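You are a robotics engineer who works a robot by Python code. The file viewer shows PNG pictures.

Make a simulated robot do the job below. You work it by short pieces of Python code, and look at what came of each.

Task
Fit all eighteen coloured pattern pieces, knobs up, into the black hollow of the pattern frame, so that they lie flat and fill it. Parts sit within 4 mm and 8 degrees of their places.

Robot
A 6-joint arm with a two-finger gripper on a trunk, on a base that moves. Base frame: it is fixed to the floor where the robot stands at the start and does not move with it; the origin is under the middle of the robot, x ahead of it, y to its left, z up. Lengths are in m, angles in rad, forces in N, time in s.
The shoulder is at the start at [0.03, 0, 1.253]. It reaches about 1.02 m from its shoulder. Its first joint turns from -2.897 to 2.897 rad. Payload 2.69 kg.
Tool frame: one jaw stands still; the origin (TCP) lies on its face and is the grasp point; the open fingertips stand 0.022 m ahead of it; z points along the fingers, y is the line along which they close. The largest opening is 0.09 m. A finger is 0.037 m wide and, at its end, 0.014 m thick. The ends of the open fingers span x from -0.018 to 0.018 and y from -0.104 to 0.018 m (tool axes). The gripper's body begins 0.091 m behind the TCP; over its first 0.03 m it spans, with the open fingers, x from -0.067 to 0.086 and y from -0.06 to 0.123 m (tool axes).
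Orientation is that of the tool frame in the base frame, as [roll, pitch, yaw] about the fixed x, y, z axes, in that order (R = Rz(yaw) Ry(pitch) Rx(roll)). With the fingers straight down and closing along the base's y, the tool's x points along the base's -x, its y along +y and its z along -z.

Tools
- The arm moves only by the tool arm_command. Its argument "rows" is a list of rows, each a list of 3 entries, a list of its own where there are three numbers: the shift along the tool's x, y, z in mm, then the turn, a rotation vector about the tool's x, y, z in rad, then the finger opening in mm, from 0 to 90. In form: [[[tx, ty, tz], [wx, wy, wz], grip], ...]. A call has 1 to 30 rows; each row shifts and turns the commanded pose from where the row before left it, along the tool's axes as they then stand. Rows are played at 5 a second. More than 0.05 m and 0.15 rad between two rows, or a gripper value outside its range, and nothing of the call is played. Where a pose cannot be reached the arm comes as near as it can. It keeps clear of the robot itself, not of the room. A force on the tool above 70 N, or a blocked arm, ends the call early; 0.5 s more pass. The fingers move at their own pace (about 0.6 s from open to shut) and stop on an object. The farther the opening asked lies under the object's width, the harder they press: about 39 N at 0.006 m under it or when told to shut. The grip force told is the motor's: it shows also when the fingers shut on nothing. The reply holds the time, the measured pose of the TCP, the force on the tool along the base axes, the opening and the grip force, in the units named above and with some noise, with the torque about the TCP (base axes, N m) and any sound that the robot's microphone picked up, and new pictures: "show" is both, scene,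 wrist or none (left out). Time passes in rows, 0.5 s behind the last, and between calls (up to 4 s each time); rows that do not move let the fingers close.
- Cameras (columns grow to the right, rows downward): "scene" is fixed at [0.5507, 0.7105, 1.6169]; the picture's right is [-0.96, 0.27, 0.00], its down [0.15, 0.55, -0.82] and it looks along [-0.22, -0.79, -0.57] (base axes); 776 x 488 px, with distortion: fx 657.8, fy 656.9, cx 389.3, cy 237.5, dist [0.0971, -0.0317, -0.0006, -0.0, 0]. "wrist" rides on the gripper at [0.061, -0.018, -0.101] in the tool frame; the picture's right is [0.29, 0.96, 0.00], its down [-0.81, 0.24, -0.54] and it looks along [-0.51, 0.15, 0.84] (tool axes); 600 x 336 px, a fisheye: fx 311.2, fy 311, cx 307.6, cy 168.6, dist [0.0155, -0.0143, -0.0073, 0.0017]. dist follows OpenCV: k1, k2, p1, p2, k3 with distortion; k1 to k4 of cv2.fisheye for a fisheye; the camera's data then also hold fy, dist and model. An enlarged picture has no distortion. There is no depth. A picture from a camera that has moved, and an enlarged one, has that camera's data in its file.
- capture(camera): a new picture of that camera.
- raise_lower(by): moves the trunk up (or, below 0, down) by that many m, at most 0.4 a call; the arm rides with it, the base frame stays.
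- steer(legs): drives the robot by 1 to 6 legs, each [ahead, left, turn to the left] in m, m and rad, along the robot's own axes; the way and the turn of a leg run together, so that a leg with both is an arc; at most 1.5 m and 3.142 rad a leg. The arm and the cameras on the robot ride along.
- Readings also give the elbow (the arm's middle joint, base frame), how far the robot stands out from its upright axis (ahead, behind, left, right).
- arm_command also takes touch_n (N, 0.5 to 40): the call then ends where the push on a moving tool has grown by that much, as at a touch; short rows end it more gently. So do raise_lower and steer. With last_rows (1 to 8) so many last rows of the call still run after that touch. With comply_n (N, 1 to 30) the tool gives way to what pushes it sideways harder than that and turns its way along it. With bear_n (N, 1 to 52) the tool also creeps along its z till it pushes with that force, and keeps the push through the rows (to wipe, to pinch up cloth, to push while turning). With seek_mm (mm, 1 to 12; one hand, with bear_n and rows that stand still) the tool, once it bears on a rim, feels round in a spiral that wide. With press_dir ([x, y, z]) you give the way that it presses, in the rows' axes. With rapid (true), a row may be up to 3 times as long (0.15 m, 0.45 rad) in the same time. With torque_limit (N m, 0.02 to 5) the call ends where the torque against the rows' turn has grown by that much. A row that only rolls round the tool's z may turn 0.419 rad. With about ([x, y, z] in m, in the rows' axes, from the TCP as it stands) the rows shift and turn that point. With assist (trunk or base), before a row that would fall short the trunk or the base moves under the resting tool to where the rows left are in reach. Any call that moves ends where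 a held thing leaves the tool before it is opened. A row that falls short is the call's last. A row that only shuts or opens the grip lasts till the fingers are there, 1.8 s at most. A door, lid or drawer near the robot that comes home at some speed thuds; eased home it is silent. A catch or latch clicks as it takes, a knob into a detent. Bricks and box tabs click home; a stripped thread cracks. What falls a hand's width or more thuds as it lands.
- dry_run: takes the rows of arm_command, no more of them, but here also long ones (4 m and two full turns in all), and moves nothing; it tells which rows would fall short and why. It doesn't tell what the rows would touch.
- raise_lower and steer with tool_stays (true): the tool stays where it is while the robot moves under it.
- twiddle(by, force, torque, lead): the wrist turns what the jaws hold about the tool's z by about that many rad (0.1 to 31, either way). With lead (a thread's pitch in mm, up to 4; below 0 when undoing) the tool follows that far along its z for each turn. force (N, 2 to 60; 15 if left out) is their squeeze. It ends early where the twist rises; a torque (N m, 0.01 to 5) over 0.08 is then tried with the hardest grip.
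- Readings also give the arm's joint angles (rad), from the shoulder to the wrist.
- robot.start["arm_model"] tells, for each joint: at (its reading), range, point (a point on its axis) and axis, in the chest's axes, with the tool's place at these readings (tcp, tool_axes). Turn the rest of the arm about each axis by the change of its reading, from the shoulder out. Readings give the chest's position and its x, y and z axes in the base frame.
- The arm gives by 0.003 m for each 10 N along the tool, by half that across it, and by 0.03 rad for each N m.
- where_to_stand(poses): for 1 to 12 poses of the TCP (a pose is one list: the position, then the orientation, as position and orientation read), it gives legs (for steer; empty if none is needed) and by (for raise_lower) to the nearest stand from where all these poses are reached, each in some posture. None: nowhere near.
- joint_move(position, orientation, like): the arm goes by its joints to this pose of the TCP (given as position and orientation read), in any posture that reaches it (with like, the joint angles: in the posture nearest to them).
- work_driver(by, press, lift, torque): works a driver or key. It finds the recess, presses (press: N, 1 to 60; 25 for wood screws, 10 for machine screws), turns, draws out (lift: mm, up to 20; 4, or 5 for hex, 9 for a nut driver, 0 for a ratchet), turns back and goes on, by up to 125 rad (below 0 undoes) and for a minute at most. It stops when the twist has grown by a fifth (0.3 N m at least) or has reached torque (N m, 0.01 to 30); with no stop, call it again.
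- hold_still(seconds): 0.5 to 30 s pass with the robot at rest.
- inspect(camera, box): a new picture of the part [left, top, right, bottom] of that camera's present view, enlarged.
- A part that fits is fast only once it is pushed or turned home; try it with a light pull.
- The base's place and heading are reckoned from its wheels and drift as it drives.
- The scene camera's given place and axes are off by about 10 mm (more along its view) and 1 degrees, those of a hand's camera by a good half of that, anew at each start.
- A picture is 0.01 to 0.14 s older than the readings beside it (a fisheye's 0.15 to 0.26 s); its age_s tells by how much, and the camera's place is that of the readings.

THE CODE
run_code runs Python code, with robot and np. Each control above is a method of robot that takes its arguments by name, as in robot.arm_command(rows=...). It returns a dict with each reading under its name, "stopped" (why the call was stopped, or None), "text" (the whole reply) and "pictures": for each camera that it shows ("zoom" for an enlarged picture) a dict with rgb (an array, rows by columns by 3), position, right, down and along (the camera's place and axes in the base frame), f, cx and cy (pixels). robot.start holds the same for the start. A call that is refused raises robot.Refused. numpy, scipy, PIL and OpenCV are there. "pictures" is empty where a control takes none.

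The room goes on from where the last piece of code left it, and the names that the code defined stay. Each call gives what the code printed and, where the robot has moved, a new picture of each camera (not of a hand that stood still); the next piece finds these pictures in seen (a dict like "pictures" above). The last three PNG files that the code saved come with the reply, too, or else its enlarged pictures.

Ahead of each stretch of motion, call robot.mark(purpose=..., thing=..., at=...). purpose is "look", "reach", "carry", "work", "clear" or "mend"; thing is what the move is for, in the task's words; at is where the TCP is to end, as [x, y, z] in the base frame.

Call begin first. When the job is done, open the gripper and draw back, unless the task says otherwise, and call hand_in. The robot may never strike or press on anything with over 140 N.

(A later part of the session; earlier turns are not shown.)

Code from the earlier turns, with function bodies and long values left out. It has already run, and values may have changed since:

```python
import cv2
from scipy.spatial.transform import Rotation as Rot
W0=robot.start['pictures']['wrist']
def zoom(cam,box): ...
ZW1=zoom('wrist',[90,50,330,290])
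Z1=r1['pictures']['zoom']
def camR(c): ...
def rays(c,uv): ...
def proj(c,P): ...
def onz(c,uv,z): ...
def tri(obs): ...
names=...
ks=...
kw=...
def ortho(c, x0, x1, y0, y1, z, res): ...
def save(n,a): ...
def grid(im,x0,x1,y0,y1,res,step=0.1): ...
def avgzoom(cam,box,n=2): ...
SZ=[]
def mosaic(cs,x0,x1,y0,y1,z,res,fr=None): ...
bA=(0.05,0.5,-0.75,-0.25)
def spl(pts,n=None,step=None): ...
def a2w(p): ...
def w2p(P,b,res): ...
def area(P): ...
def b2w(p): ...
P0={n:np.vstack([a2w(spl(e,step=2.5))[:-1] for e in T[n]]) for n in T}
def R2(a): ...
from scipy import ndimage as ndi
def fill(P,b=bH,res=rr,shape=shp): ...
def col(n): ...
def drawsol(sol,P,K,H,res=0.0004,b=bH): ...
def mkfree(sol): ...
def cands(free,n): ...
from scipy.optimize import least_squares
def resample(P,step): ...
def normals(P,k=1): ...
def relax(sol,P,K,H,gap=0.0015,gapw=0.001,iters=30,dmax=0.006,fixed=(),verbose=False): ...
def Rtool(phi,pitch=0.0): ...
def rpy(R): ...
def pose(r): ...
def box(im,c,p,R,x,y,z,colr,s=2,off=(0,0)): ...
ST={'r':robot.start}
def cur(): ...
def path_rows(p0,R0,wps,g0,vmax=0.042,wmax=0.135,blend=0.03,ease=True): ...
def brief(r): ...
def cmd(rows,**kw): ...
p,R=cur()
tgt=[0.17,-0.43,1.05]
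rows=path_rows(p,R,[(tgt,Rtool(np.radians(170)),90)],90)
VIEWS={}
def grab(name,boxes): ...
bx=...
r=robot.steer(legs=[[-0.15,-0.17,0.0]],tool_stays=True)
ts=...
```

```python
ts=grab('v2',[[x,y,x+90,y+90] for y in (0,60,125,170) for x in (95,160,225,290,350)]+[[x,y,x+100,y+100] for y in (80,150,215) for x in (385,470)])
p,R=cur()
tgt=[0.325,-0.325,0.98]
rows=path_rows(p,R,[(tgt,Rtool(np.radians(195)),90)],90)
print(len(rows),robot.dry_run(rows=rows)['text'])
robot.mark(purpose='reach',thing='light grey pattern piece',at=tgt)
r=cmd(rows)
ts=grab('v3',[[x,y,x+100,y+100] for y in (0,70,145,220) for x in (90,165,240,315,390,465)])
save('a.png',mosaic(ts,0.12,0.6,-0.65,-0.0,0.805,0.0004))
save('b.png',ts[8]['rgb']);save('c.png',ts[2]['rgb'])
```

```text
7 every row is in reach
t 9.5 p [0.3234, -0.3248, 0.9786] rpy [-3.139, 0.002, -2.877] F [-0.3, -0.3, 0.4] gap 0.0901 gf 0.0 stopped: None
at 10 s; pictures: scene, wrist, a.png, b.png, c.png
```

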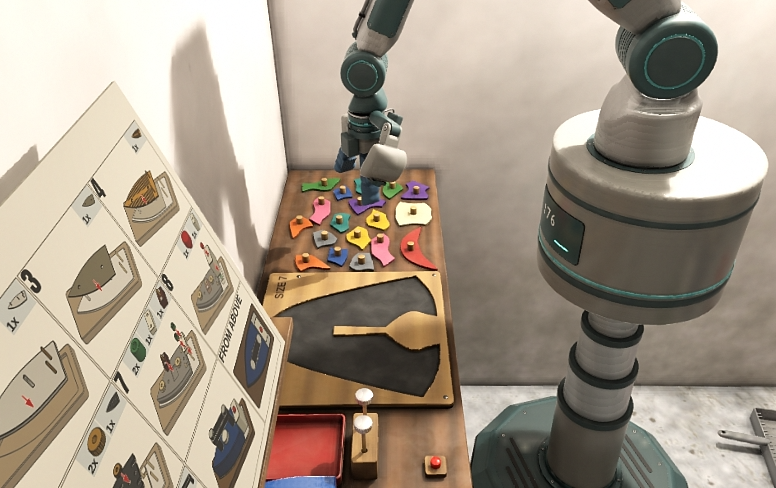

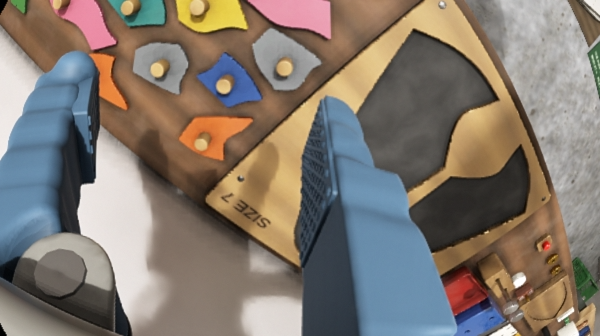

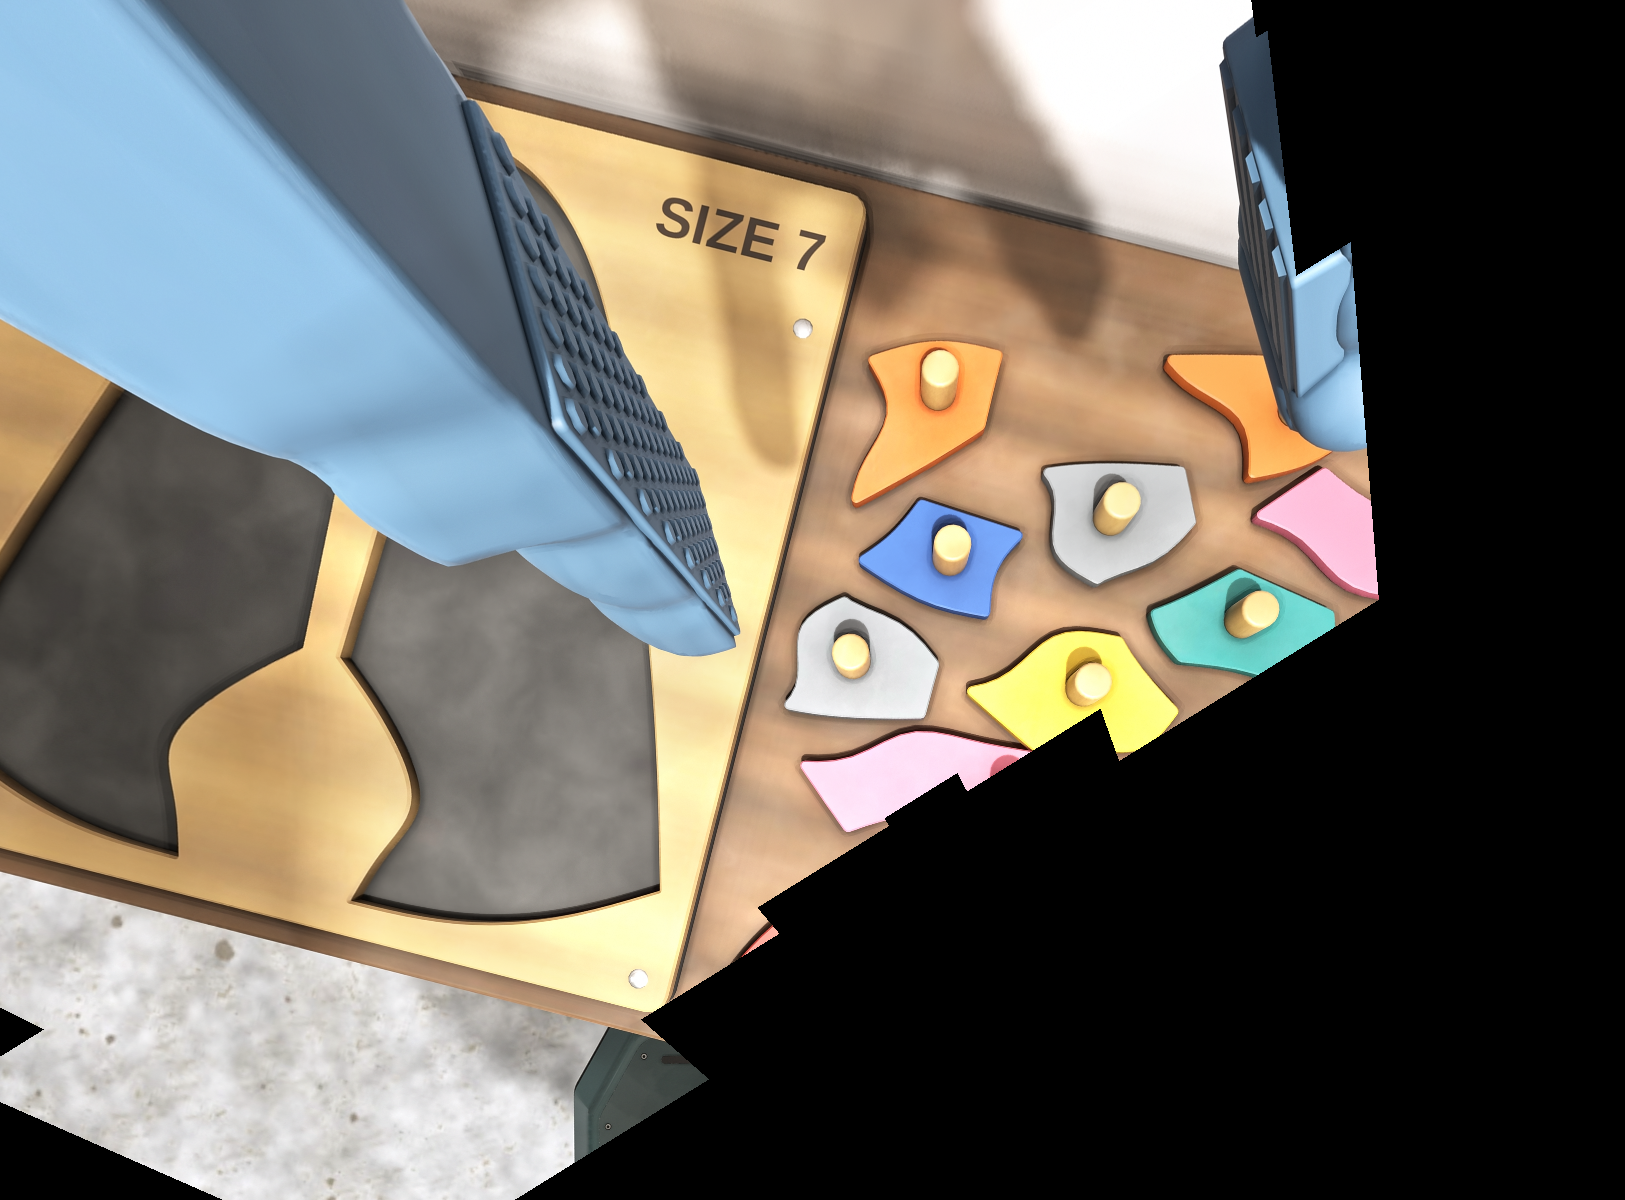

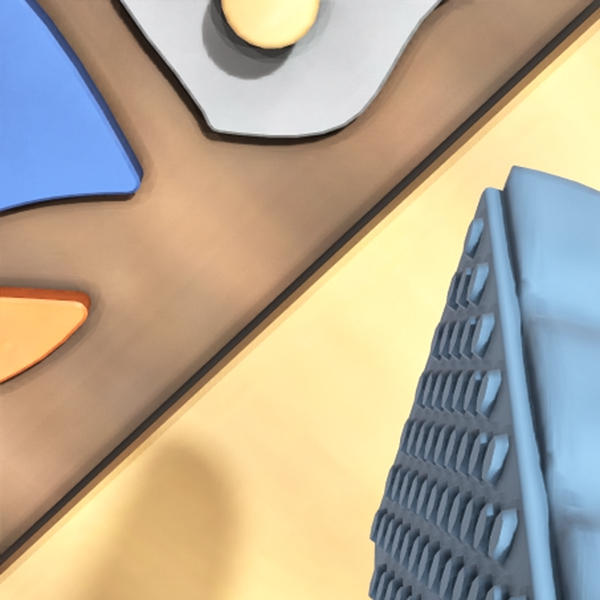

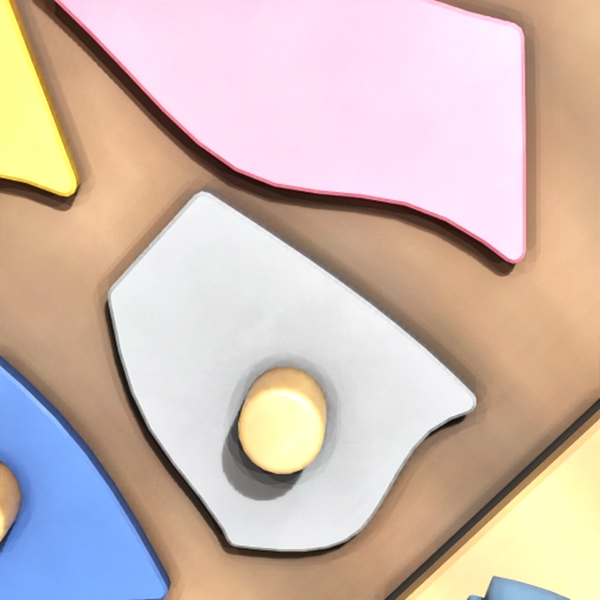

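```python
VIEWS['scene']={'tiles':SZ}
def orthoR(M): u,s,vt=np.linalg.svd(M); return u@vt
def nomcam(v):
    t=VIEWS[v]['tiles'][0]; return np.array(t['position'],float),orthoR(camR(t))
CAM={v:nomcam(v) for v in VIEWS}
def norm_xy(cam,P):
    q=(np.atleast_2d(P)-cam[0])@cam[1]; return q[:,:2]/np.maximum(q[:,2:],1e-3)
def sampxy(v,xy,interp=cv2.INTER_LINEAR):
    n=len(xy); out=np.zeros((n,3),np.float32); W=np.zeros(n,np.float32)
    lo=xy.min(0);hi=xy.max(0)
    for t in VIEWS[v]['tiles']:
        h,w=t['rgb'].shape[:2]; f=t['f']
        if hi[0]*f+t['cx']<0 or lo[0]*f+t['cx']>w or hi[1]*f+t['cy']<0 or lo[1]*f+t['cy']>h: continue
        u=xy[:,0]*f+t['cx']; vv=xy[:,1]*f+t['cy']
        wt=np.clip(np.minimum(np.minimum(u-1,w-2-u),np.minimum(vv-1,h-2-vv)),0,80)**2*(f/1500.)**4
        m=wt>0; k=int(m.sum())
        if k==0: continue
        pad=(-k)%1000; uu=np.r_[u[m],np.zeros(pad)].astype(np.float32).reshape(-1,1000); v2=np.r_[vv[m],np.zeros(pad)].astype(np.float32).reshape(-1,1000)
        c=cv2.remap(t['rgb'].astype(np.float32),uu,v2,interp).reshape(-1,3)[:k]
        out[m]+=c*wt[m,None]; W[m]+=wt[m]
    return out/np.maximum(W,1e-9)[:,None],W>0
def samp(v,P,cam=None): return sampxy(v,norm_xy(cam or CAM[v],P))
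def omap(v,b,z,res,cam=None):
    xs=b[1]-res*np.arange(int(round((b[1]-b[0])/res))); ys=b[3]-res*np.arange(int(round((b[3]-b[2])/res)))
    X,Y=np.meshgrid(xs,ys,indexing='ij')
    c,ok=samp(v,np.c_[X.ravel(),Y.ravel(),np.full(X.size,z)],cam)
    return np.clip(c,0,255).astype(np.uint8).reshape(X.shape+(3,))
def back(cam,xy,z):
    d=np.c_[np.atleast_2d(xy),np.ones(len(np.atleast_2d(xy)))]@cam[1].T
    return cam[0]+d*((z-cam[0][2])/d[:,2])[:,None]
def px2xy(cam,b,z,res,px):
    px=np.atleast_2d(np.array(px,float)); return norm_xy(cam,np.c_[b[1]-px[:,1]*res,b[3]-px[:,0]*res,np.full(len(px),z)])
# rough hand-picked features
OBS={v:{} for v in VIEWS}
for i,n in enumerate(names): OBS['scene']['k_'+n]=(np.array(ks[i])-[Z1['cx'],Z1['cy']])/Z1['f']
for i,w in kw.items(): OBS['start']['k_'+names[i]]=(np.array(w)-[ZW1['cx'],ZW1['cy']])/ZW1['f']
for n,px in dict(orangeA=(666,137),greyA=(476,247),pinkA=(839,289),greenL=(1052,342),tealB=(609,352),yellowB=(447,421),blueA=(928,435),purpleB=(772,509),yellowA=(577,560),tealA=(976,577),red=(258,672),cream=(592,784),greenB=(909,741),purpleA=(807,862)).items():
    OBS['v1']['k_'+n]=px2xy(CAM['v1'],bA,0.81,0.0004,px)[0]
for n,px in dict(FL=(147,915),FR=(883,1101),BL=(310,283)).items(): OBS['v1']['s_'+n]=px2xy(CAM['v1'],(0.15,0.65,-0.4,0.1),0.81,0.0004,px)[0]
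for n,px in dict(FL=(140,816),FR=(896,1023),BR=(1064,375)).items(): OBS['scene']['s_'+n]=px2xy(CAM['scene'],(0.15,0.6,-0.4,0.1),0.81,0.0004,px)[0]
b3=(0.12,0.6,-0.65,-0.0)
for n,px in dict(k_orangeB=(939,368),k_blueB=(952,543),k_greyA=(1121,498),k_greyB=(850,651),k_yellowB=(1091,680),k_tealB=(1260,608),s_FR=(638,978),s_BR=(803,328)).items(): OBS['v3'][n]=px2xy(CAM['v3'],b3,0.805,0.0004,px)[0]
for n,px in dict(k_purpleA=(179,25),k_cream=(251,56),k_greenB=(149,66),k_red=(362,105),k_yellowA=(251,127),k_greenL=(127,171),k_orangeA=(228,224),s_FR=(442,102)).items():
    d=rays({**W0,'right':[1,0,0],'down':[0,1,0],'along':[0,0,1]},px)[0]; OBS['v2'][n]=d[:2]/d[2]
# nominal hand-eye
for v in ('start','v1','v2','v3'):
    p,R=pose(VIEWS[v]['r']); c=nomcam(v); print(v,(R.T@(c[0]-p)).round(4),Rot.from_matrix(R.T@c[1]).as_rotvec().round(4))
```

```text
start [ 0.0615 -0.0169 -0.1012] [-0.4843 -0.3609  1.2423]
v1 [ 0.0609 -0.0187 -0.1007] [-0.4852 -0.3609  1.2411]
v2 [ 0.0628 -0.0177 -0.1026] [-0.4886 -0.362   1.2417]
v3 [ 0.0604 -0.0187 -0.1025] [-0.4866 -0.3592  1.2441]
at 10 s; pictures: none, as the robot has not moved
```

```python
HE0=(np.array([0.061,-0.018,-0.101]),orthoR(np.mean([pose(VIEWS[v]['r'])[1].T@nomcam(v)[1] for v in ('start','v1','v2','v3')],0)))
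def tcp_of(v):
    c=nomcam(v); R1=c[1]@HE0[1].T; p1=c[0]-R1@HE0[0]
    p2,R2_=pose(VIEWS[v]['r'])
    return (p1+p2)/2,orthoR(R1+R2_)
rv=lambda w:Rot.from_rotvec(w).as_matrix()
PRE=('start','v1')
def BA(views,sig=0.0004,verbose=True):
    pts=sorted({k for v in views for k in OBS[v]}); ip={k:i for i,k in enumerate(pts)}
    wv=[v for v in views if v!='scene']; T0={v:tcp_of(v) for v in wv}
    kinds=sorted({k[0] for k in pts}); Z0={'k':0.822,'b':0.805,'s':0.81}
    x0=np.zeros(6+6+3+2+len(kinds)+6*len(wv)+2*len(pts)); o=17+len(kinds)+6*len(wv)
    for i,k in enumerate(kinds): x0[17+i]=Z0[k]
    for k in pts:
        v=[v for v in views[::-1] if k in OBS[v]][0]; x0[o+2*ip[k]:o+2*ip[k]+2]=back(CAM[v],OBS[v][k],Z0[k[0]])[0,:2]
    def unpack(x):
        he=(HE0[0]+x[:3],HE0[1]@rv(x[3:6])); cams={}
        s=nomcam('scene'); cams['scene']=(s[0]+x[6:9],s[1]@rv(x[9:12]))
        for i,v in enumerate(wv):
            d=x[17+len(kinds)+6*i:][:6]; p=T0[v][0]+d[:3]; R=rv(d[3:])@T0[v][1]
            if v in PRE: Rz=rv([0,0,x[14]]); p=Rz@p+[x[12],x[13],0]; R=Rz@R
            cams[v]=(p+R@he[0],R@he[1])
        XY=x[o:].reshape(-1,2); z=np.array([x[17+kinds.index(k[0])] for k in pts])+(XY-[0.3,-0.35])@x[15:17]
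        return he,cams,np.c_[XY,z]
    def res(x):
        he,cams,P=unpack(x); r=[]
        for v in views:
            kk=list(OBS[v]); 
            if not kk: continue
            Q=P[[ip[k] for k in kk]]; dist=((Q-cams[v][0])@cams[v][1][:,2])[:,None]
            r.append(((norm_xy(cams[v],Q)-np.array([OBS[v][k] for k in kk]))*dist/(sig*(2 if v=='start' else 1))).ravel())
        r+= [x[:3]/0.004,x[3:6]/0.008,x[6:9]/0.012,x[9:12]/0.015,x[12:14]/0.005,x[14:15]/0.01,x[15:17]/0.001]
        d=x[17+len(kinds):o].reshape(-1,6); r+=[d[:,:3].ravel()/0.0006,d[:,3:].ravel()/0.0015]
        return np.concatenate(r)
    s=least_squares(res,x0,loss='soft_l1',x_scale=0.001)
    he,cams,P=unpack(s.x); cov=np.linalg.inv(s.jac.T@s.jac); sd=np.sqrt(np.diag(cov))
    if verbose:
        print('he',(s.x[:3]*1e3).round(2),'+-',(sd[:3]*1e3).round(2),(s.x[3:6]*1e3).round(1),(sd[3:6]*1e3).round(1))
        print('scene',(s.x[6:12]*1e3).round(1),'base',(s.x[12:15]*1e3).round(1),'tilt',(s.x[15:17]*1e3).round(1),'z',dict(zip(kinds,s.x[17:17+len(kinds)].round(4))),sd[17].round(4))
        for i,v in enumerate(views):
            kk=list(OBS[v]); Q=P[[ip[k] for k in kk]]; e=np.array([back(cams[v],OBS[v][k],q[2])[0]-q for k,q in zip(kk,Q)])[:,:2]
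            print(v,len(kk),'rms mm %.2f max %.2f'%(np.sqrt((e**2).sum(1).mean())*1e3,np.linalg.norm(e,axis=1).max()*1e3),kk[np.linalg.norm(e,axis=1).argmax()],(s.x[17+len(kinds)+6*wv.index(v):][:6]*1e3).round(1) if v in wv else '')
    return he,cams,dict(zip(pts,P))
HE,cams,PT=BA(['scene','start','v1','v2','v3'],sig=0.0006); CAM.update(cams)
```

```text
he [-2.52 -2.71 -0.56] +- [2.48 2.74 3.92] [-8.5  0.6  6.7] [3.  2.9 4.1]
scene [  0.    7.1  -5.8   0.3 -17.7  -0.8] base [-3.3 -2.9  2.4] tilt [-0.  -0.1] z {'k': np.float64(0.8167), 's': np.float64(0.8067)} 0.0044
scene 21 rms mm 0.46 max 1.08 k_greenL 
start 16 rms mm 0.90 max 2.08 k_greenL [ 0.2  0.1  0.2 -0.5 -0.5  0.6]
v1 17 rms mm 0.35 max 0.67 k_yellowA [-0.2 -0.1 -1.3  0.4  0.9 -0.3]
v2 8 rms mm 1.49 max 3.84 k_orangeA [ 0.  -0.   0.4  0.3 -0.5 -0.5]
v3 8 rms mm 0.21 max 0.34 k_orangeB [ 0.   0.1  0.1  0.1 -0.1  0.1]
at 10 s; pictures: none, as the robot has not moved
```

```python
def edge_prof(v,P,N,half,step=0.00005,cam=None,sm=0.00018):
    """P (n,3) points, N (n,3) unit normals: colour profiles and gradient magnitudes along the normals"""
    t=np.arange(-half,half+1e-9,step)
    c,ok=samp(v,(P[:,None,:]+N[:,None,:]*t[None,:,None]).reshape(-1,3),cam)
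    c=c.reshape(len(P),len(t),3); ok=ok.reshape(len(P),len(t)).all(1)
    g=np.linalg.norm(ndi.gaussian_filter1d(c,sm/step,axis=1,order=1,mode='nearest'),axis=2)/step*1e-3
    return t,c,g,ok
FMASK={}
def finger_poly():
    return None
RK=0.0072
def fit_knob(v,c0,ztop,h=0.016,cam=None,search=0.002,r=RK):
    cam=cam or CAM[v]
    c=np.array(c0[:2],float)
    d=c-cam[0][:2]; L=np.linalg.norm(d); a0=np.arctan2(d[1],d[0])
    out=[]
    # top circle: far half; base circle: near half
    a=a0+np.radians(np.linspace(-95,95,39)); U=np.c_[np.cos(a),np.sin(a),np.zeros(len(a))]
    ct=c.copy(); cb=c.copy()
    for half in (search,0.0008,0.0005):
        t,cc,g,ok=edge_prof(v,np.c_[np.tile(ct,(len(a),1)),np.full(len(a),ztop)]+U*r,U,half+0.0003,cam=cam)
        if ok.sum()<25: return None
        if half>0.001:
            best=(-1,None)
            for dx in np.arange(-half,half+1e-9,0.0002):
                for dy in np.arange(-half,half+1e-9,0.0002):
                    k=np.clip(np.round((U[:,0]*dx+U[:,1]*dy-t[0])/(t[1]-t[0])).astype(int),0,len(t)-1); s=np.sqrt(g[np.arange(len(a)),k])[ok].sum()
                    if s>best[0]: best=(s,(dx,dy))
            ct=ct+best[1]; continue
        e=t[(g*np.exp(-(t/half)**2*0.5)).argmax(1)]; w=ok*1.0
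        for it in range(5):
            A=np.c_[U[:,:2],np.ones(len(a))]; x=np.linalg.solve((A*w[:,None]).T@A+np.diag([0,0,3.]),(A*w[:,None]).T@e); rs=e-A@x; w=ok/(1+(rs/0.0001)**2)
        ct=ct+x[:2]
    return ct,r+x[2],np.median(np.abs(rs[ok])),w.mean()
def knob_sheet(items,fn,res=0.00012,hw=0.018):
    ims=[]
    for v,n,c,z,r in items:
        b=(c[0]-hw,c[0]+hw,c[1]-hw,c[1]+hw); im=omap(v,b,z,res).copy()
        cv2.circle(im,tuple((w2p(c[:2],b,res)[0]*16).astype(int)),int(r/res*16),(255,0,0),1,cv2.LINE_AA,4); cv2.putText(im,v+' '+n,(2,14),0,0.5,(0,0,0),1); ims.append(im)
    sheet(ims,fn,6)
def sheet(ims,fn,nc):
    h=max(i.shape[0] for i in ims); w=max(i.shape[1] for i in ims); nr=(len(ims)+nc-1)//nc
    S=np.zeros((nr*h,nc*w,3),np.uint8)
    for k,i in enumerate(ims): S[k//nc*h:k//nc*h+i.shape[0],k%nc*w:k%nc*w+i.shape[1]]=i
    save(fn,S)
vis={'scene':names,'v1':[k[2:] for k in OBS['v1'] if k[0]=='k'],'v2':[k[2:] for k in OBS['v1'] if k[0]=='k'],'v3':[k[2:] for k in OBS['v3'] if k[0]=='k']}
items=[]
for v in vis:
    for n in vis[v]:
        P=PT['k_'+n]; f=fit_knob(v,P,P[2],search=0.004 if v=='v2' else 0.002)
        if f is None: print(v,n,None); continue
        print(v,n,((f[0]-P[:2])*1e3).round(2),round(f[1]*1e3,2),round(f[2]*1e3,3),round(f[3],2))
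        OBS[v]['k_'+n]=norm_xy(CAM[v],np.r_[f[0],P[2]])[0]; items.append((v,n,f[0],P[2],f[1]))
knob_sheet(items[:18],'a.png'); knob_sheet(items[32:],'b.png')
```

```text
scene greenL [-0.12 -1.41] 7.08 0.096 0.64
scene blueA [ 0.25 -1.76] 7.07 0.048 0.72
scene tealA [ 0.05 -1.72] 7.12 0.056 0.72
scene greenB [-0.21 -2.15] 7.07 0.045 0.77
scene purpleA [-0.14 -1.66] 7.13 0.087 0.62
scene pinkA [-0.06 -1.21] 7.12 0.06 0.7
scene purpleB [-0.   -1.44] 7.13 0.072 0.66
scene cream [-0.38 -1.36] 7.1 0.126 0.47
scene yellowA [-0.16 -1.04] 7.15 0.05 0.76
scene tealB [ 0.04 -1.03] 7.1 0.058 0.72
scene orangeA [ 0.24 -0.81] 7.12 0.076 0.63
scene greyA [-0.15 -0.21] 7.13 0.047 0.75
scene yellowB [ 0.04 -0.73] 7.14 0.042 0.79
scene pinkB [ 0.12 -0.2 ] 7.09 0.056 0.7
scene red [0.49 0.13] 7.15 0.061 0.72
scene orangeB [-0.01  0.09] 7.13 0.08 0.67
scene blueB [0.53 0.28] 7.17 0.048 0.72
scene greyB [0.31 0.51] 7.15 0.058 0.7
v1 orangeA [ 0.28 -0.22] 7.18 0.036 0.82
v1 greyA [-0.38  0.25] 7.15 0.038 0.86
v1 pinkA [-0.14 -0.15] 7.13 0.035 0.82
v1 greenL [0.01 0.04] 7.14 0.044 0.85
v1 tealB [-0.15 -0.12] 7.13 0.038 0.86
v1 yellowB [-0.28 -0.14] 7.15 0.037 0.83
v1 blueA [ 0.34 -0.29] 7.14 0.03 0.89
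v1 purpleB [-0.11 -0.17] 7.17 0.026 0.87
v1 yellowA [-0.51  0.01] 7.18 0.019 0.9
v1 tealA [ 0.13 -0.07] 7.15 0.03 0.87
v1 red [0.12 0.3 ] 7.16 0.024 0.92
v1 cream [-0.66 -0.75] 7.18 0.031 0.88
v1 greenB [-0.07 -0.27] 7.17 0.026 0.92
v1 purpleA [0.09 0.11] 7.15 0.011 0.93
v2 orangeA [ 1.8  -0.17] 7.17 0.031 0.82
v2 greyA [0.99 0.49] 7.18 0.03 0.86
v2 pinkA [ 1.04 -0.28] 7.12 0.038 0.83
v2 greenL [ 1.13 -0.23] 7.15 0.03 0.83
v2 tealB [ 1.08 -0.02] 7.15 0.04 0.86
v2 yellowB [0.95 0.24] 7.16 0.024 0.88
v2 blueA [ 1.38 -0.45] 7.15 0.028 0.86
v2 purpleB [ 0.86 -0.22] 7.17 0.027 0.88
v2 yellowA [0.48 0.19] 7.19 0.009 0.9
v2 tealA [ 1.   -0.22] 7.16 0.012 0.89
v2 red [1.07 0.91] 7.17 0.026 0.92
v2 cream [ 0.16 -0.4 ] 7.19 0.01 0.91
v2 greenB [ 0.67 -0.3 ] 7.16 0.025 0.9
v2 purpleA [0.7  0.21] 7.17 0.021 0.94
v3 orangeB [-0.41 -0.3 ] 7.13 0.034 0.87
v3 blueB [-0.04 -0.07] 7.15 0.024 0.92
v3 greyA [-0.75 -0.06] 7.15 0.011 0.91
v3 greyB [-0.12 -0.14] 7.13 0.018 0.89
v3 yellowB [-0.31 -0.38] 7.11 0.023 0.88
v3 tealB [-0.36 -0.18] 7.15 0.043 0.88
at 10 s; pictures: a.png, b.png
```

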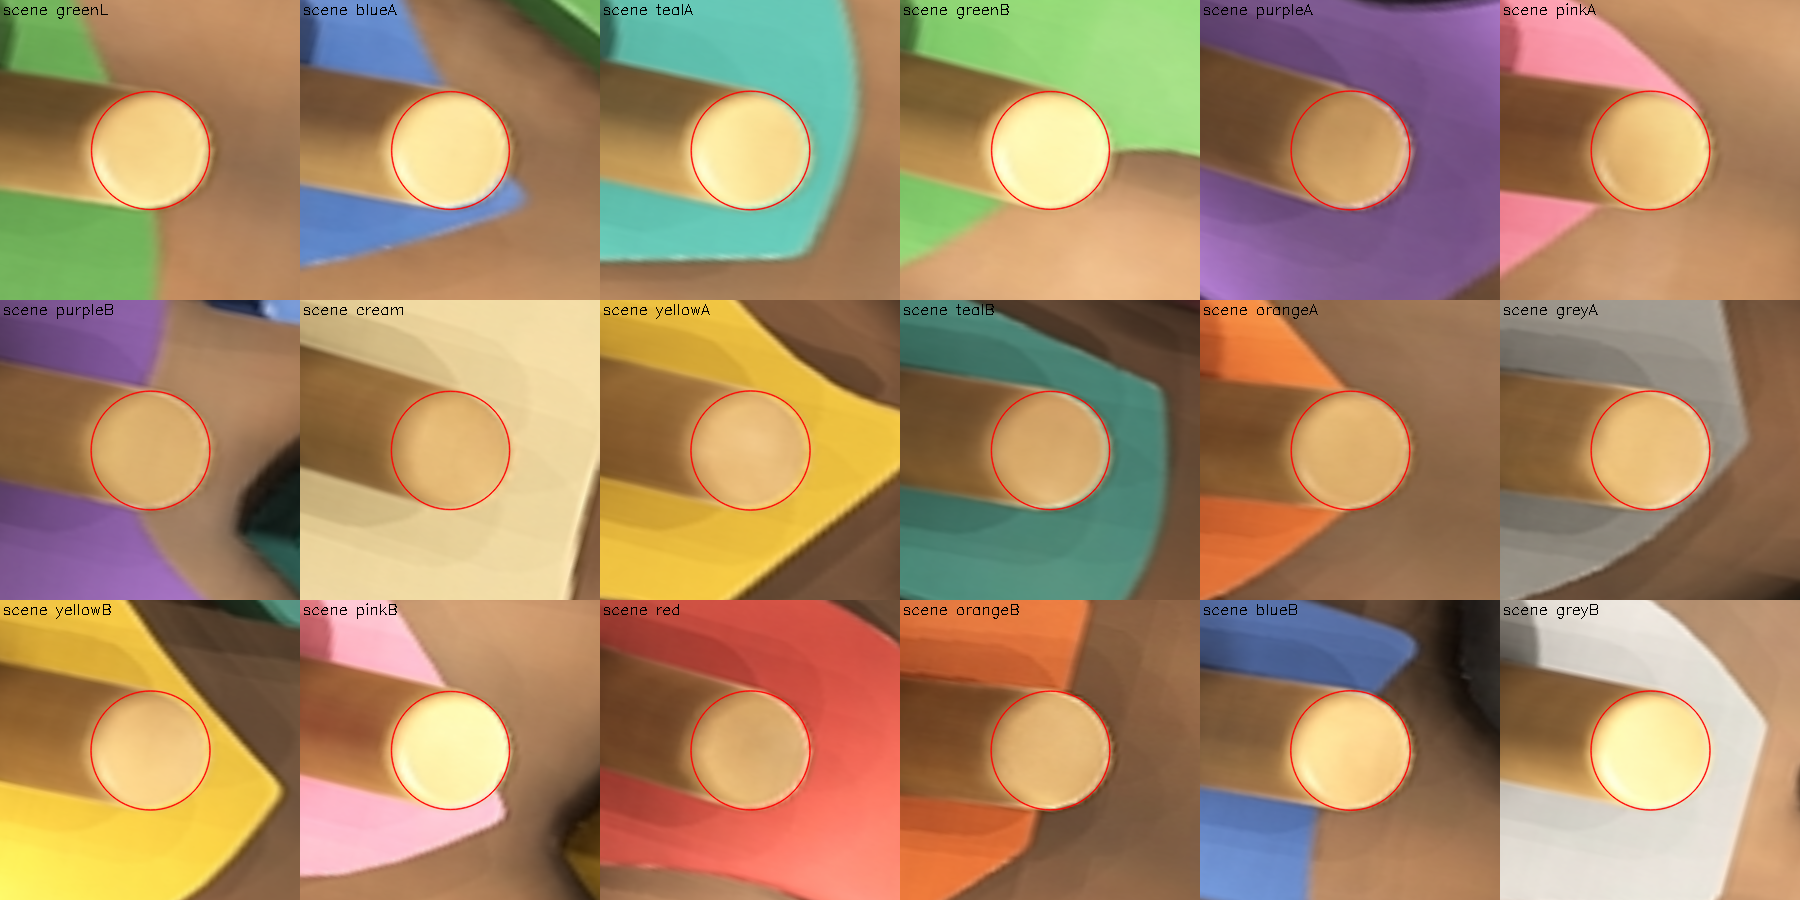

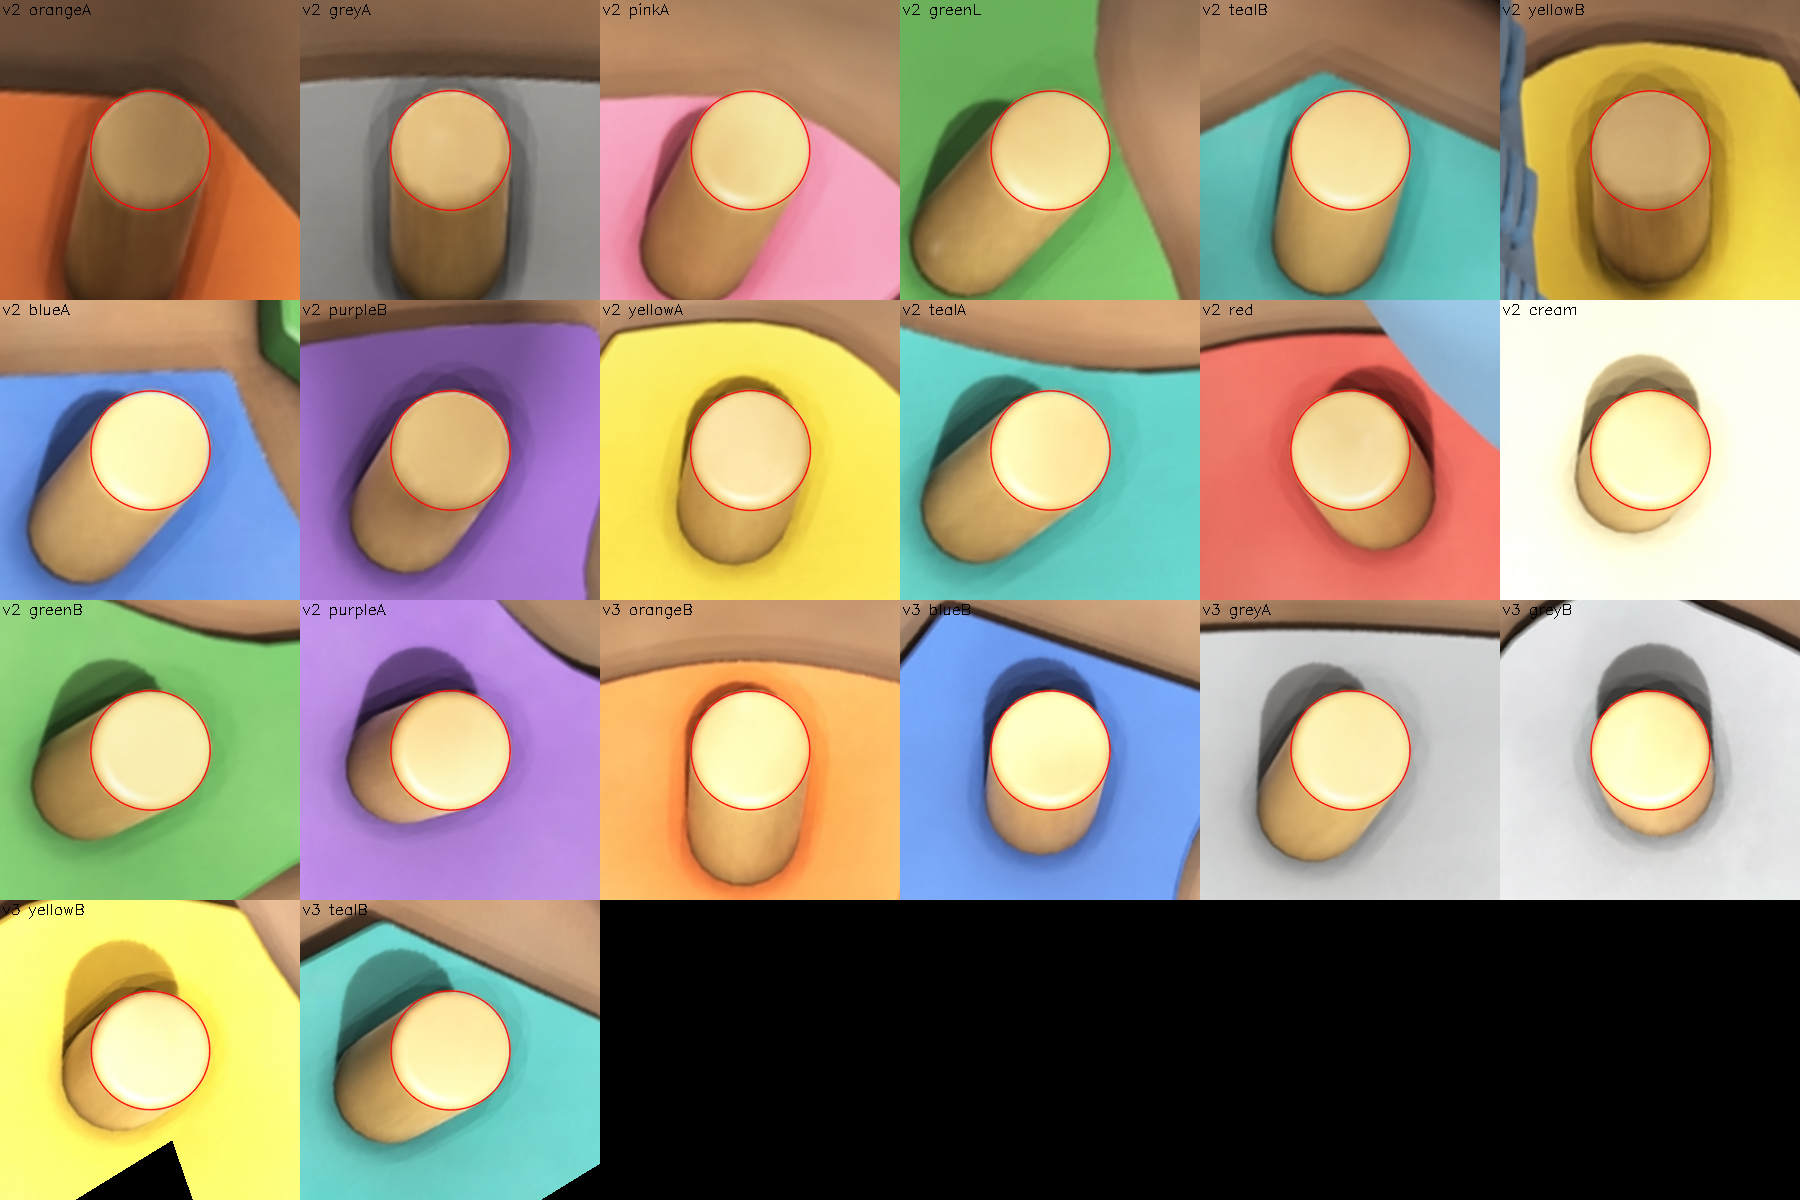

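```python
RK=0.007
def fit_circ(v,c0,z,r,a0,span,cam=None,search=0.002,rprior=30.):
    cam=cam or CAM[v]; ct=np.array(c0[:2],float)
    a=a0+np.radians(np.linspace(-span,span,41)); U=np.c_[np.cos(a),np.sin(a),np.zeros(len(a))]
    for half in (search,0.0007,0.0004):
        t,cc,g,ok=edge_prof(v,np.c_[np.tile(ct,(len(a),1)),np.full(len(a),z)]+U*r,U,half+0.0003,cam=cam)
        if ok.sum()<30: return None
        if half>0.001:
            D=np.stack(np.meshgrid(*[np.arange(-half,half+1e-9,0.0002)]*2),-1).reshape(-1,2)
            k=np.clip(np.round((D@U[:,:2].T-t[0])/(t[1]-t[0])).astype(int),0,len(t)-1)
            s=(np.sqrt(g[np.arange(len(a))[None,:],k])*ok).sum(1); ct=ct+D[s.argmax()]; continue
        e=t[(g*np.exp(-(t/half)**2*0.5)).argmax(1)]; w=ok*1.0
        for it in range(5):
            A=np.c_[U[:,:2],np.ones(len(a))]; x=np.linalg.solve((A*w[:,None]).T@A+np.diag([0,0,rprior]),(A*w[:,None]).T@e); rs=e-A@x; w=ok/(1+(rs/0.0001)**2)
        ct=ct+x[:2]
    return ct,r+x[2],np.median(np.abs(rs[ok])),w.mean()
def azim(v,c,cam=None): d=np.array(c[:2])-(cam or CAM[v])[0][:2]; return np.arctan2(d[1],d[0])
svis={'scene':['FL','FR','BR'],'v1':['FL','FR','BL'],'v2':['FL','FR','BL'],'v3':['FR','BR']}
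OBS['v2'].pop('s_FR')
HE,cams,PT=BA(['scene','start','v1','v2','v3'],sig=0.0003,verbose=False); CAM.update(cams)
items=[]
for v in svis:
    for n in svis[v]:
        P=PT['s_'+n]; f=fit_circ(v,P,P[2],0.0037,0,175,rprior=0.1); print(v,n,((f[0]-P[:2])*1e3).round(2),np.round(f[1:],5)); items.append((v,n,f[0],P[2],f[1]))
        OBS[v]['s_'+n]=norm_xy(CAM[v],np.r_[f[0],P[2]])[0]
knob_sheet(items,'a.png',0.00005,0.007)
for v in vis:
    for n in vis[v]:
        P=PT['k_'+n]; f=fit_circ(v,P,P[2],RK,azim(v,P),95); OBS[v]['k_'+n]=norm_xy(CAM[v],np.r_[f[0],P[2]])[0]
HE,cams,PT=BA(['scene','start','v1','v2','v3'],sig=0.0002); CAM.update(cams)
# knob height from the feet
for v in vis:
    hs=[]
    for n in vis[v]:
        P=PT['k_'+n]; f=fit_circ(v,P,P[2]-0.016,RK,azim(v,P)+np.pi,90,search=0.004)
        if f is None: continue
        d=P[:2]-CAM[v][0][:2]; L=np.linalg.norm(d); Hc=CAM[v][0][2]-(P[2]-0.016); e=(f[0]-P[:2])@d/L
        hs.append(0.016-e/(L+e)*Hc)
    print(v,(np.array(hs)*1e3).round(1))
```

```text
scene FL [0.13 0.16] [3.5600e-03 3.0000e-05 8.7416e-01]
scene FR [-0.09  0.04] [3.7900e-03 6.0000e-05 6.7662e-01]
scene BR [-0.14  0.52] [3.5900e-03 5.0000e-05 7.2805e-01]
v1 FL [-0.07 -0.15] [3.4800e-03 5.0000e-05 7.5757e-01]
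v1 FR [-0.24  0.63] [3.6900e-03 5.0000e-05 6.8454e-01]
v1 BL [-0.7  -0.51] [3.6500e-03 7.0000e-05 6.2274e-01]
v2 FL [0.25 0.93] [3.6800e-03 8.0000e-05 6.2341e-01]
v2 FR [0.02 0.76] [3.7300e-03 9.0000e-05 5.8585e-01]
v2 BL [0.27 0.87] [3.6500e-03 3.0000e-05 7.8683e-01]
v3 FR [-0.22  0.26] [3.7500e-03 8.0000e-05 5.9016e-01]
v3 BR [0.21 0.02] [3.7600e-03 7.0000e-05 6.0373e-01]
he [-5.64 -2.04 -0.42] +- [2.39 2.19 3.86] [-5.7  1.1  4.9] [2.2 2.5 3.6]
scene [ -1.5   4.3  -4.1  -2.6 -19.6  -1.3] base [-3.2 -3.   2.6] tilt [-0.1 -0.1] z {'k': np.float64(0.8167), 's': np.float64(0.8073)} 0.0041
scene 21 rms mm 0.17 max 0.49 k_cream 
start 16 rms mm 0.63 max 1.12 k_yellowB [ 0.1  0.1  0.8 -2.2 -1.6  1. ]
v1 17 rms mm 0.07 max 0.16 s_FR [-0.1 -0.2 -1.   2.5  0.1 -0.5]
v2 17 rms mm 0.09 max 0.17 s_FR [-0.  -0.1 -0.3  0.5  0.1 -0.5]
v3 8 rms mm 0.09 max 0.22 s_BR [ 0.   0.1  0.4 -0.4  0.4  0. ]
scene [15.7 15.6 15.6 15.6 15.6 15.6 15.6 15.6 15.5 15.6 15.6 15.5 15.6 15.6
 15.5 15.4 15.4 15.5]
v1 [15.3 18.6 15.5 14.9 15.7 19.5 15.6 14.9 15.6 15.6 15.5 15.7 15.5 15.6]
v2 [15.5 18.8 15.6 14.9 15.7 19.  15.6 14.8 15.7 15.5 15.6 15.8 15.5 15.7]
v3 [15.6 15.6 15.7 16.  15.8 15.6]
at 10 s; pictures: a.png
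```

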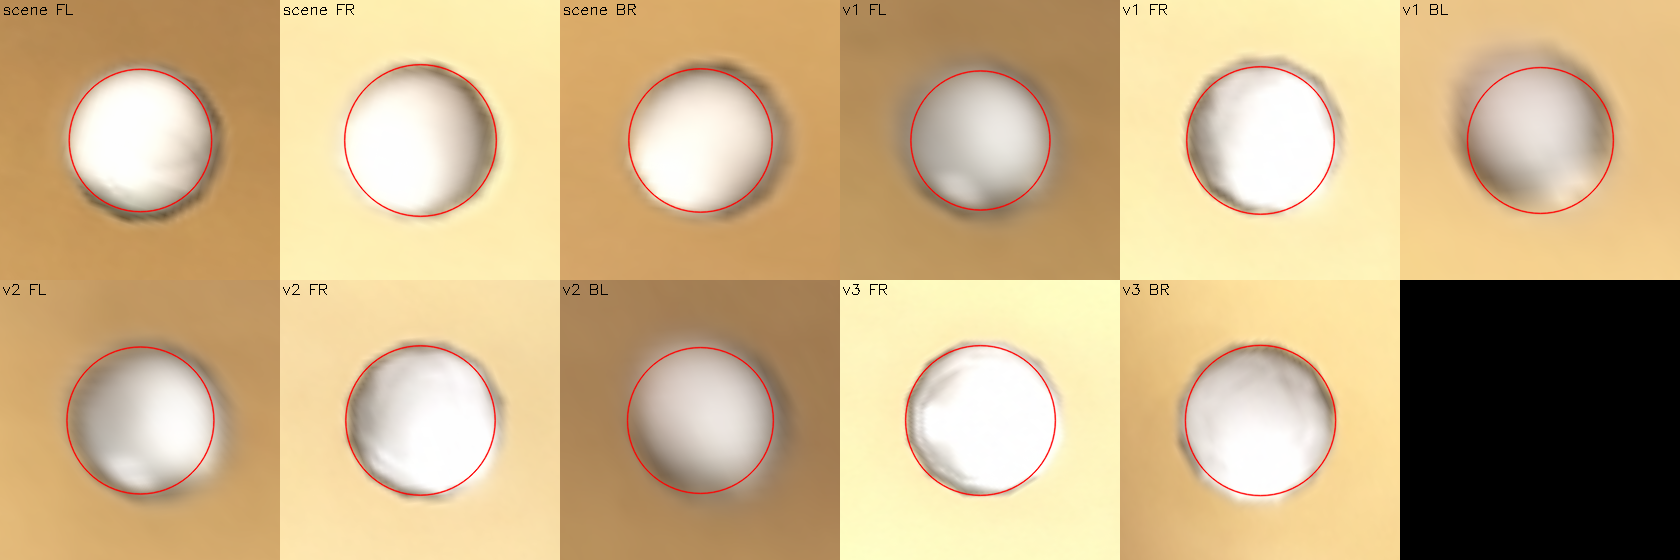

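```python
ZK=PT['k_red'][2]; ZT=ZK-0.0156
sc0=nomcam('scene')
def old2new(P,z): return back(CAM['scene'],norm_xy(sc0,np.c_[P,np.full(len(P),0.81)]),z)[:,:2]
P1={n:old2new(P0[n],ZT) for n in names}; KN={n:PT['k_'+n][:2].copy() for n in names}
def overlay(v,Ps,z,res=0.00012,m=0.006,cam=None,b=None,colr=(255,0,0),dots=False):
    A=np.vstack(Ps)
    if b is None: b=(A[:,0].min()-m,A[:,0].max()+m,A[:,1].min()-m,A[:,1].max()+m)
    im=omap(v,b,z,res,cam).copy()
    for P in Ps:
        q=(w2p(P,b,res)*16).round().astype(np.int32)
        if dots:
            for p in q: cv2.circle(im,tuple(p),14,colr,-1,cv2.LINE_AA,4)
        else: cv2.polylines(im,[q],True,colr,1,cv2.LINE_AA,4)
    return im
sheet([overlay(v,[P1[n]],ZT,dots=True) for v,n in (('v2','tealA'),('v2','purpleB'),('scene','tealA'),('v2','yellowA'),('v3','blueB'),('v3','greyB'))],'a.png',3)
r=robot.inspect(camera='scene',box=[320,160,420,225]); FS3=r['pictures']['zoom']; save('b.png',FS3['rgb'])
```

```text
at 10 s; pictures: b.png
```

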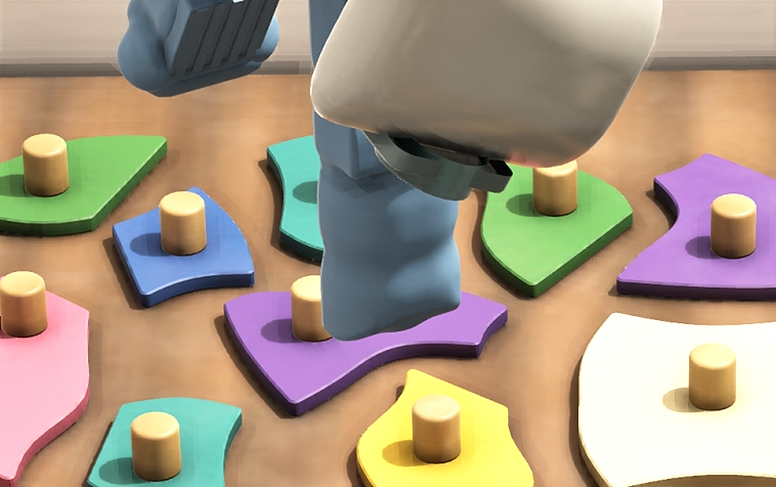

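View /workdir/runs/start0/a.png

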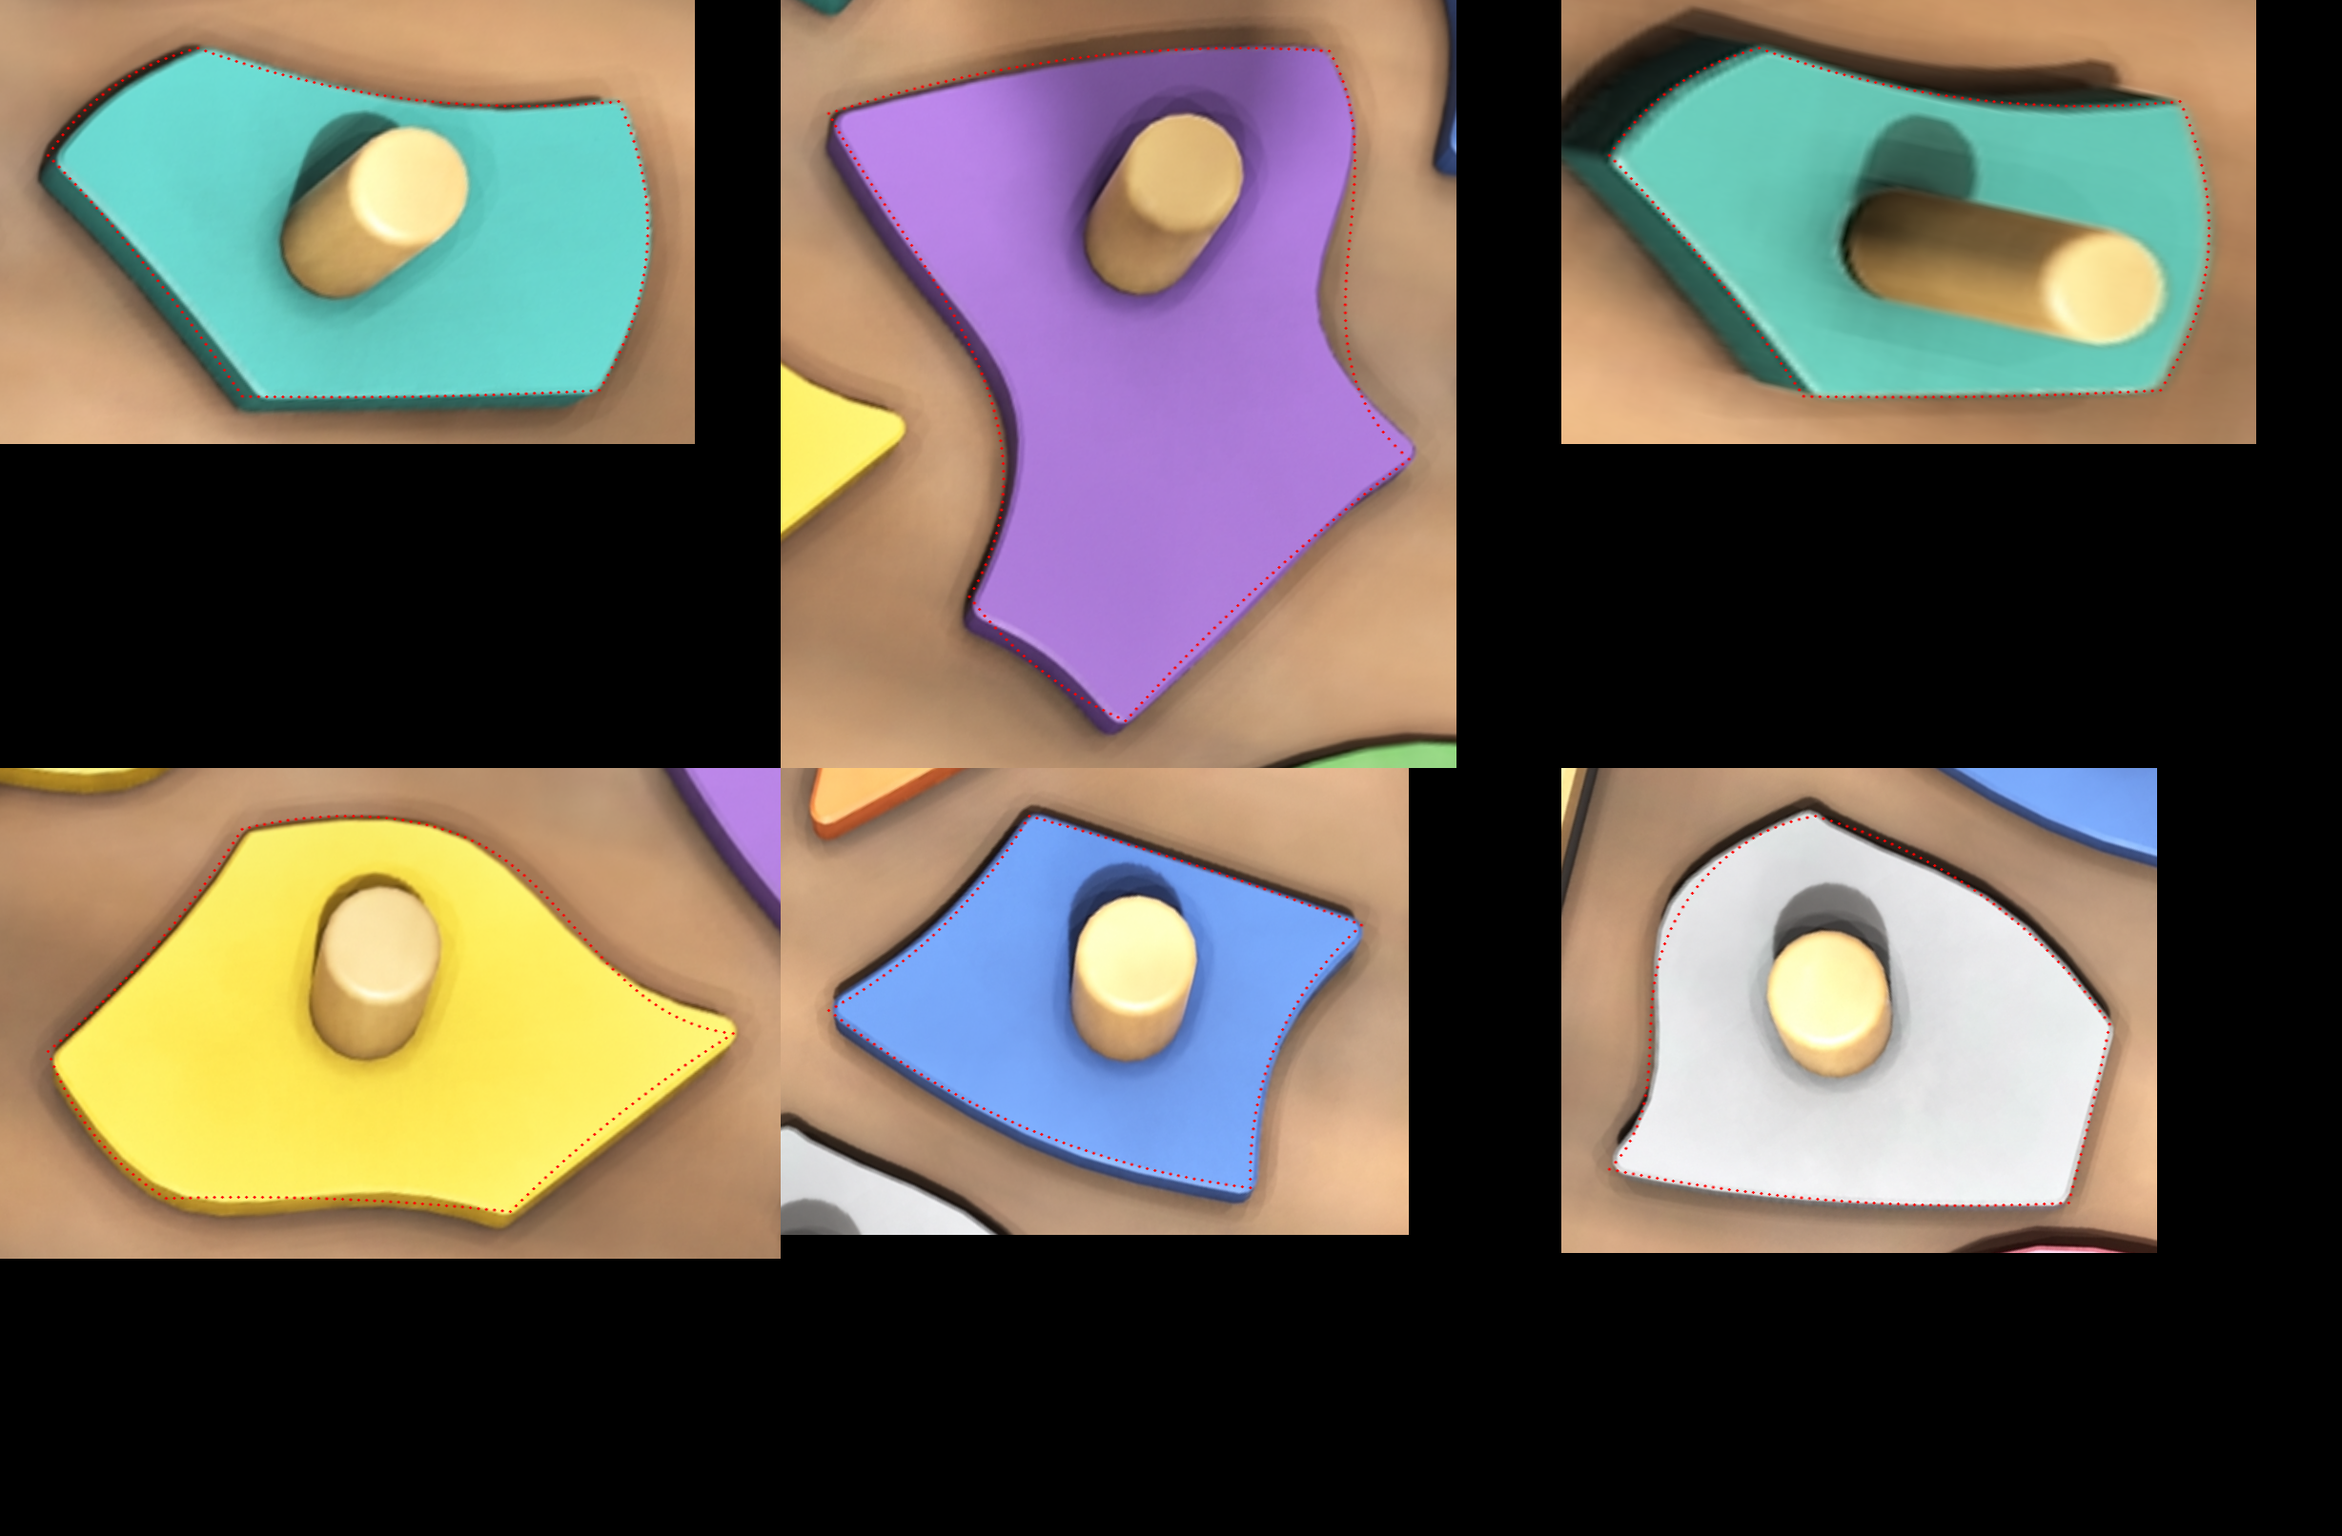

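```python
from matplotlib.path import Path as MPath
```

```text
Traceback (most recent call last):
  File "code23", line 2, in <module>
    from matplotlib.path import Path as MPath
ModuleNotFoundError: No module named 'matplotlib'
at 10 s; pictures: none, as the robot has not moved
```

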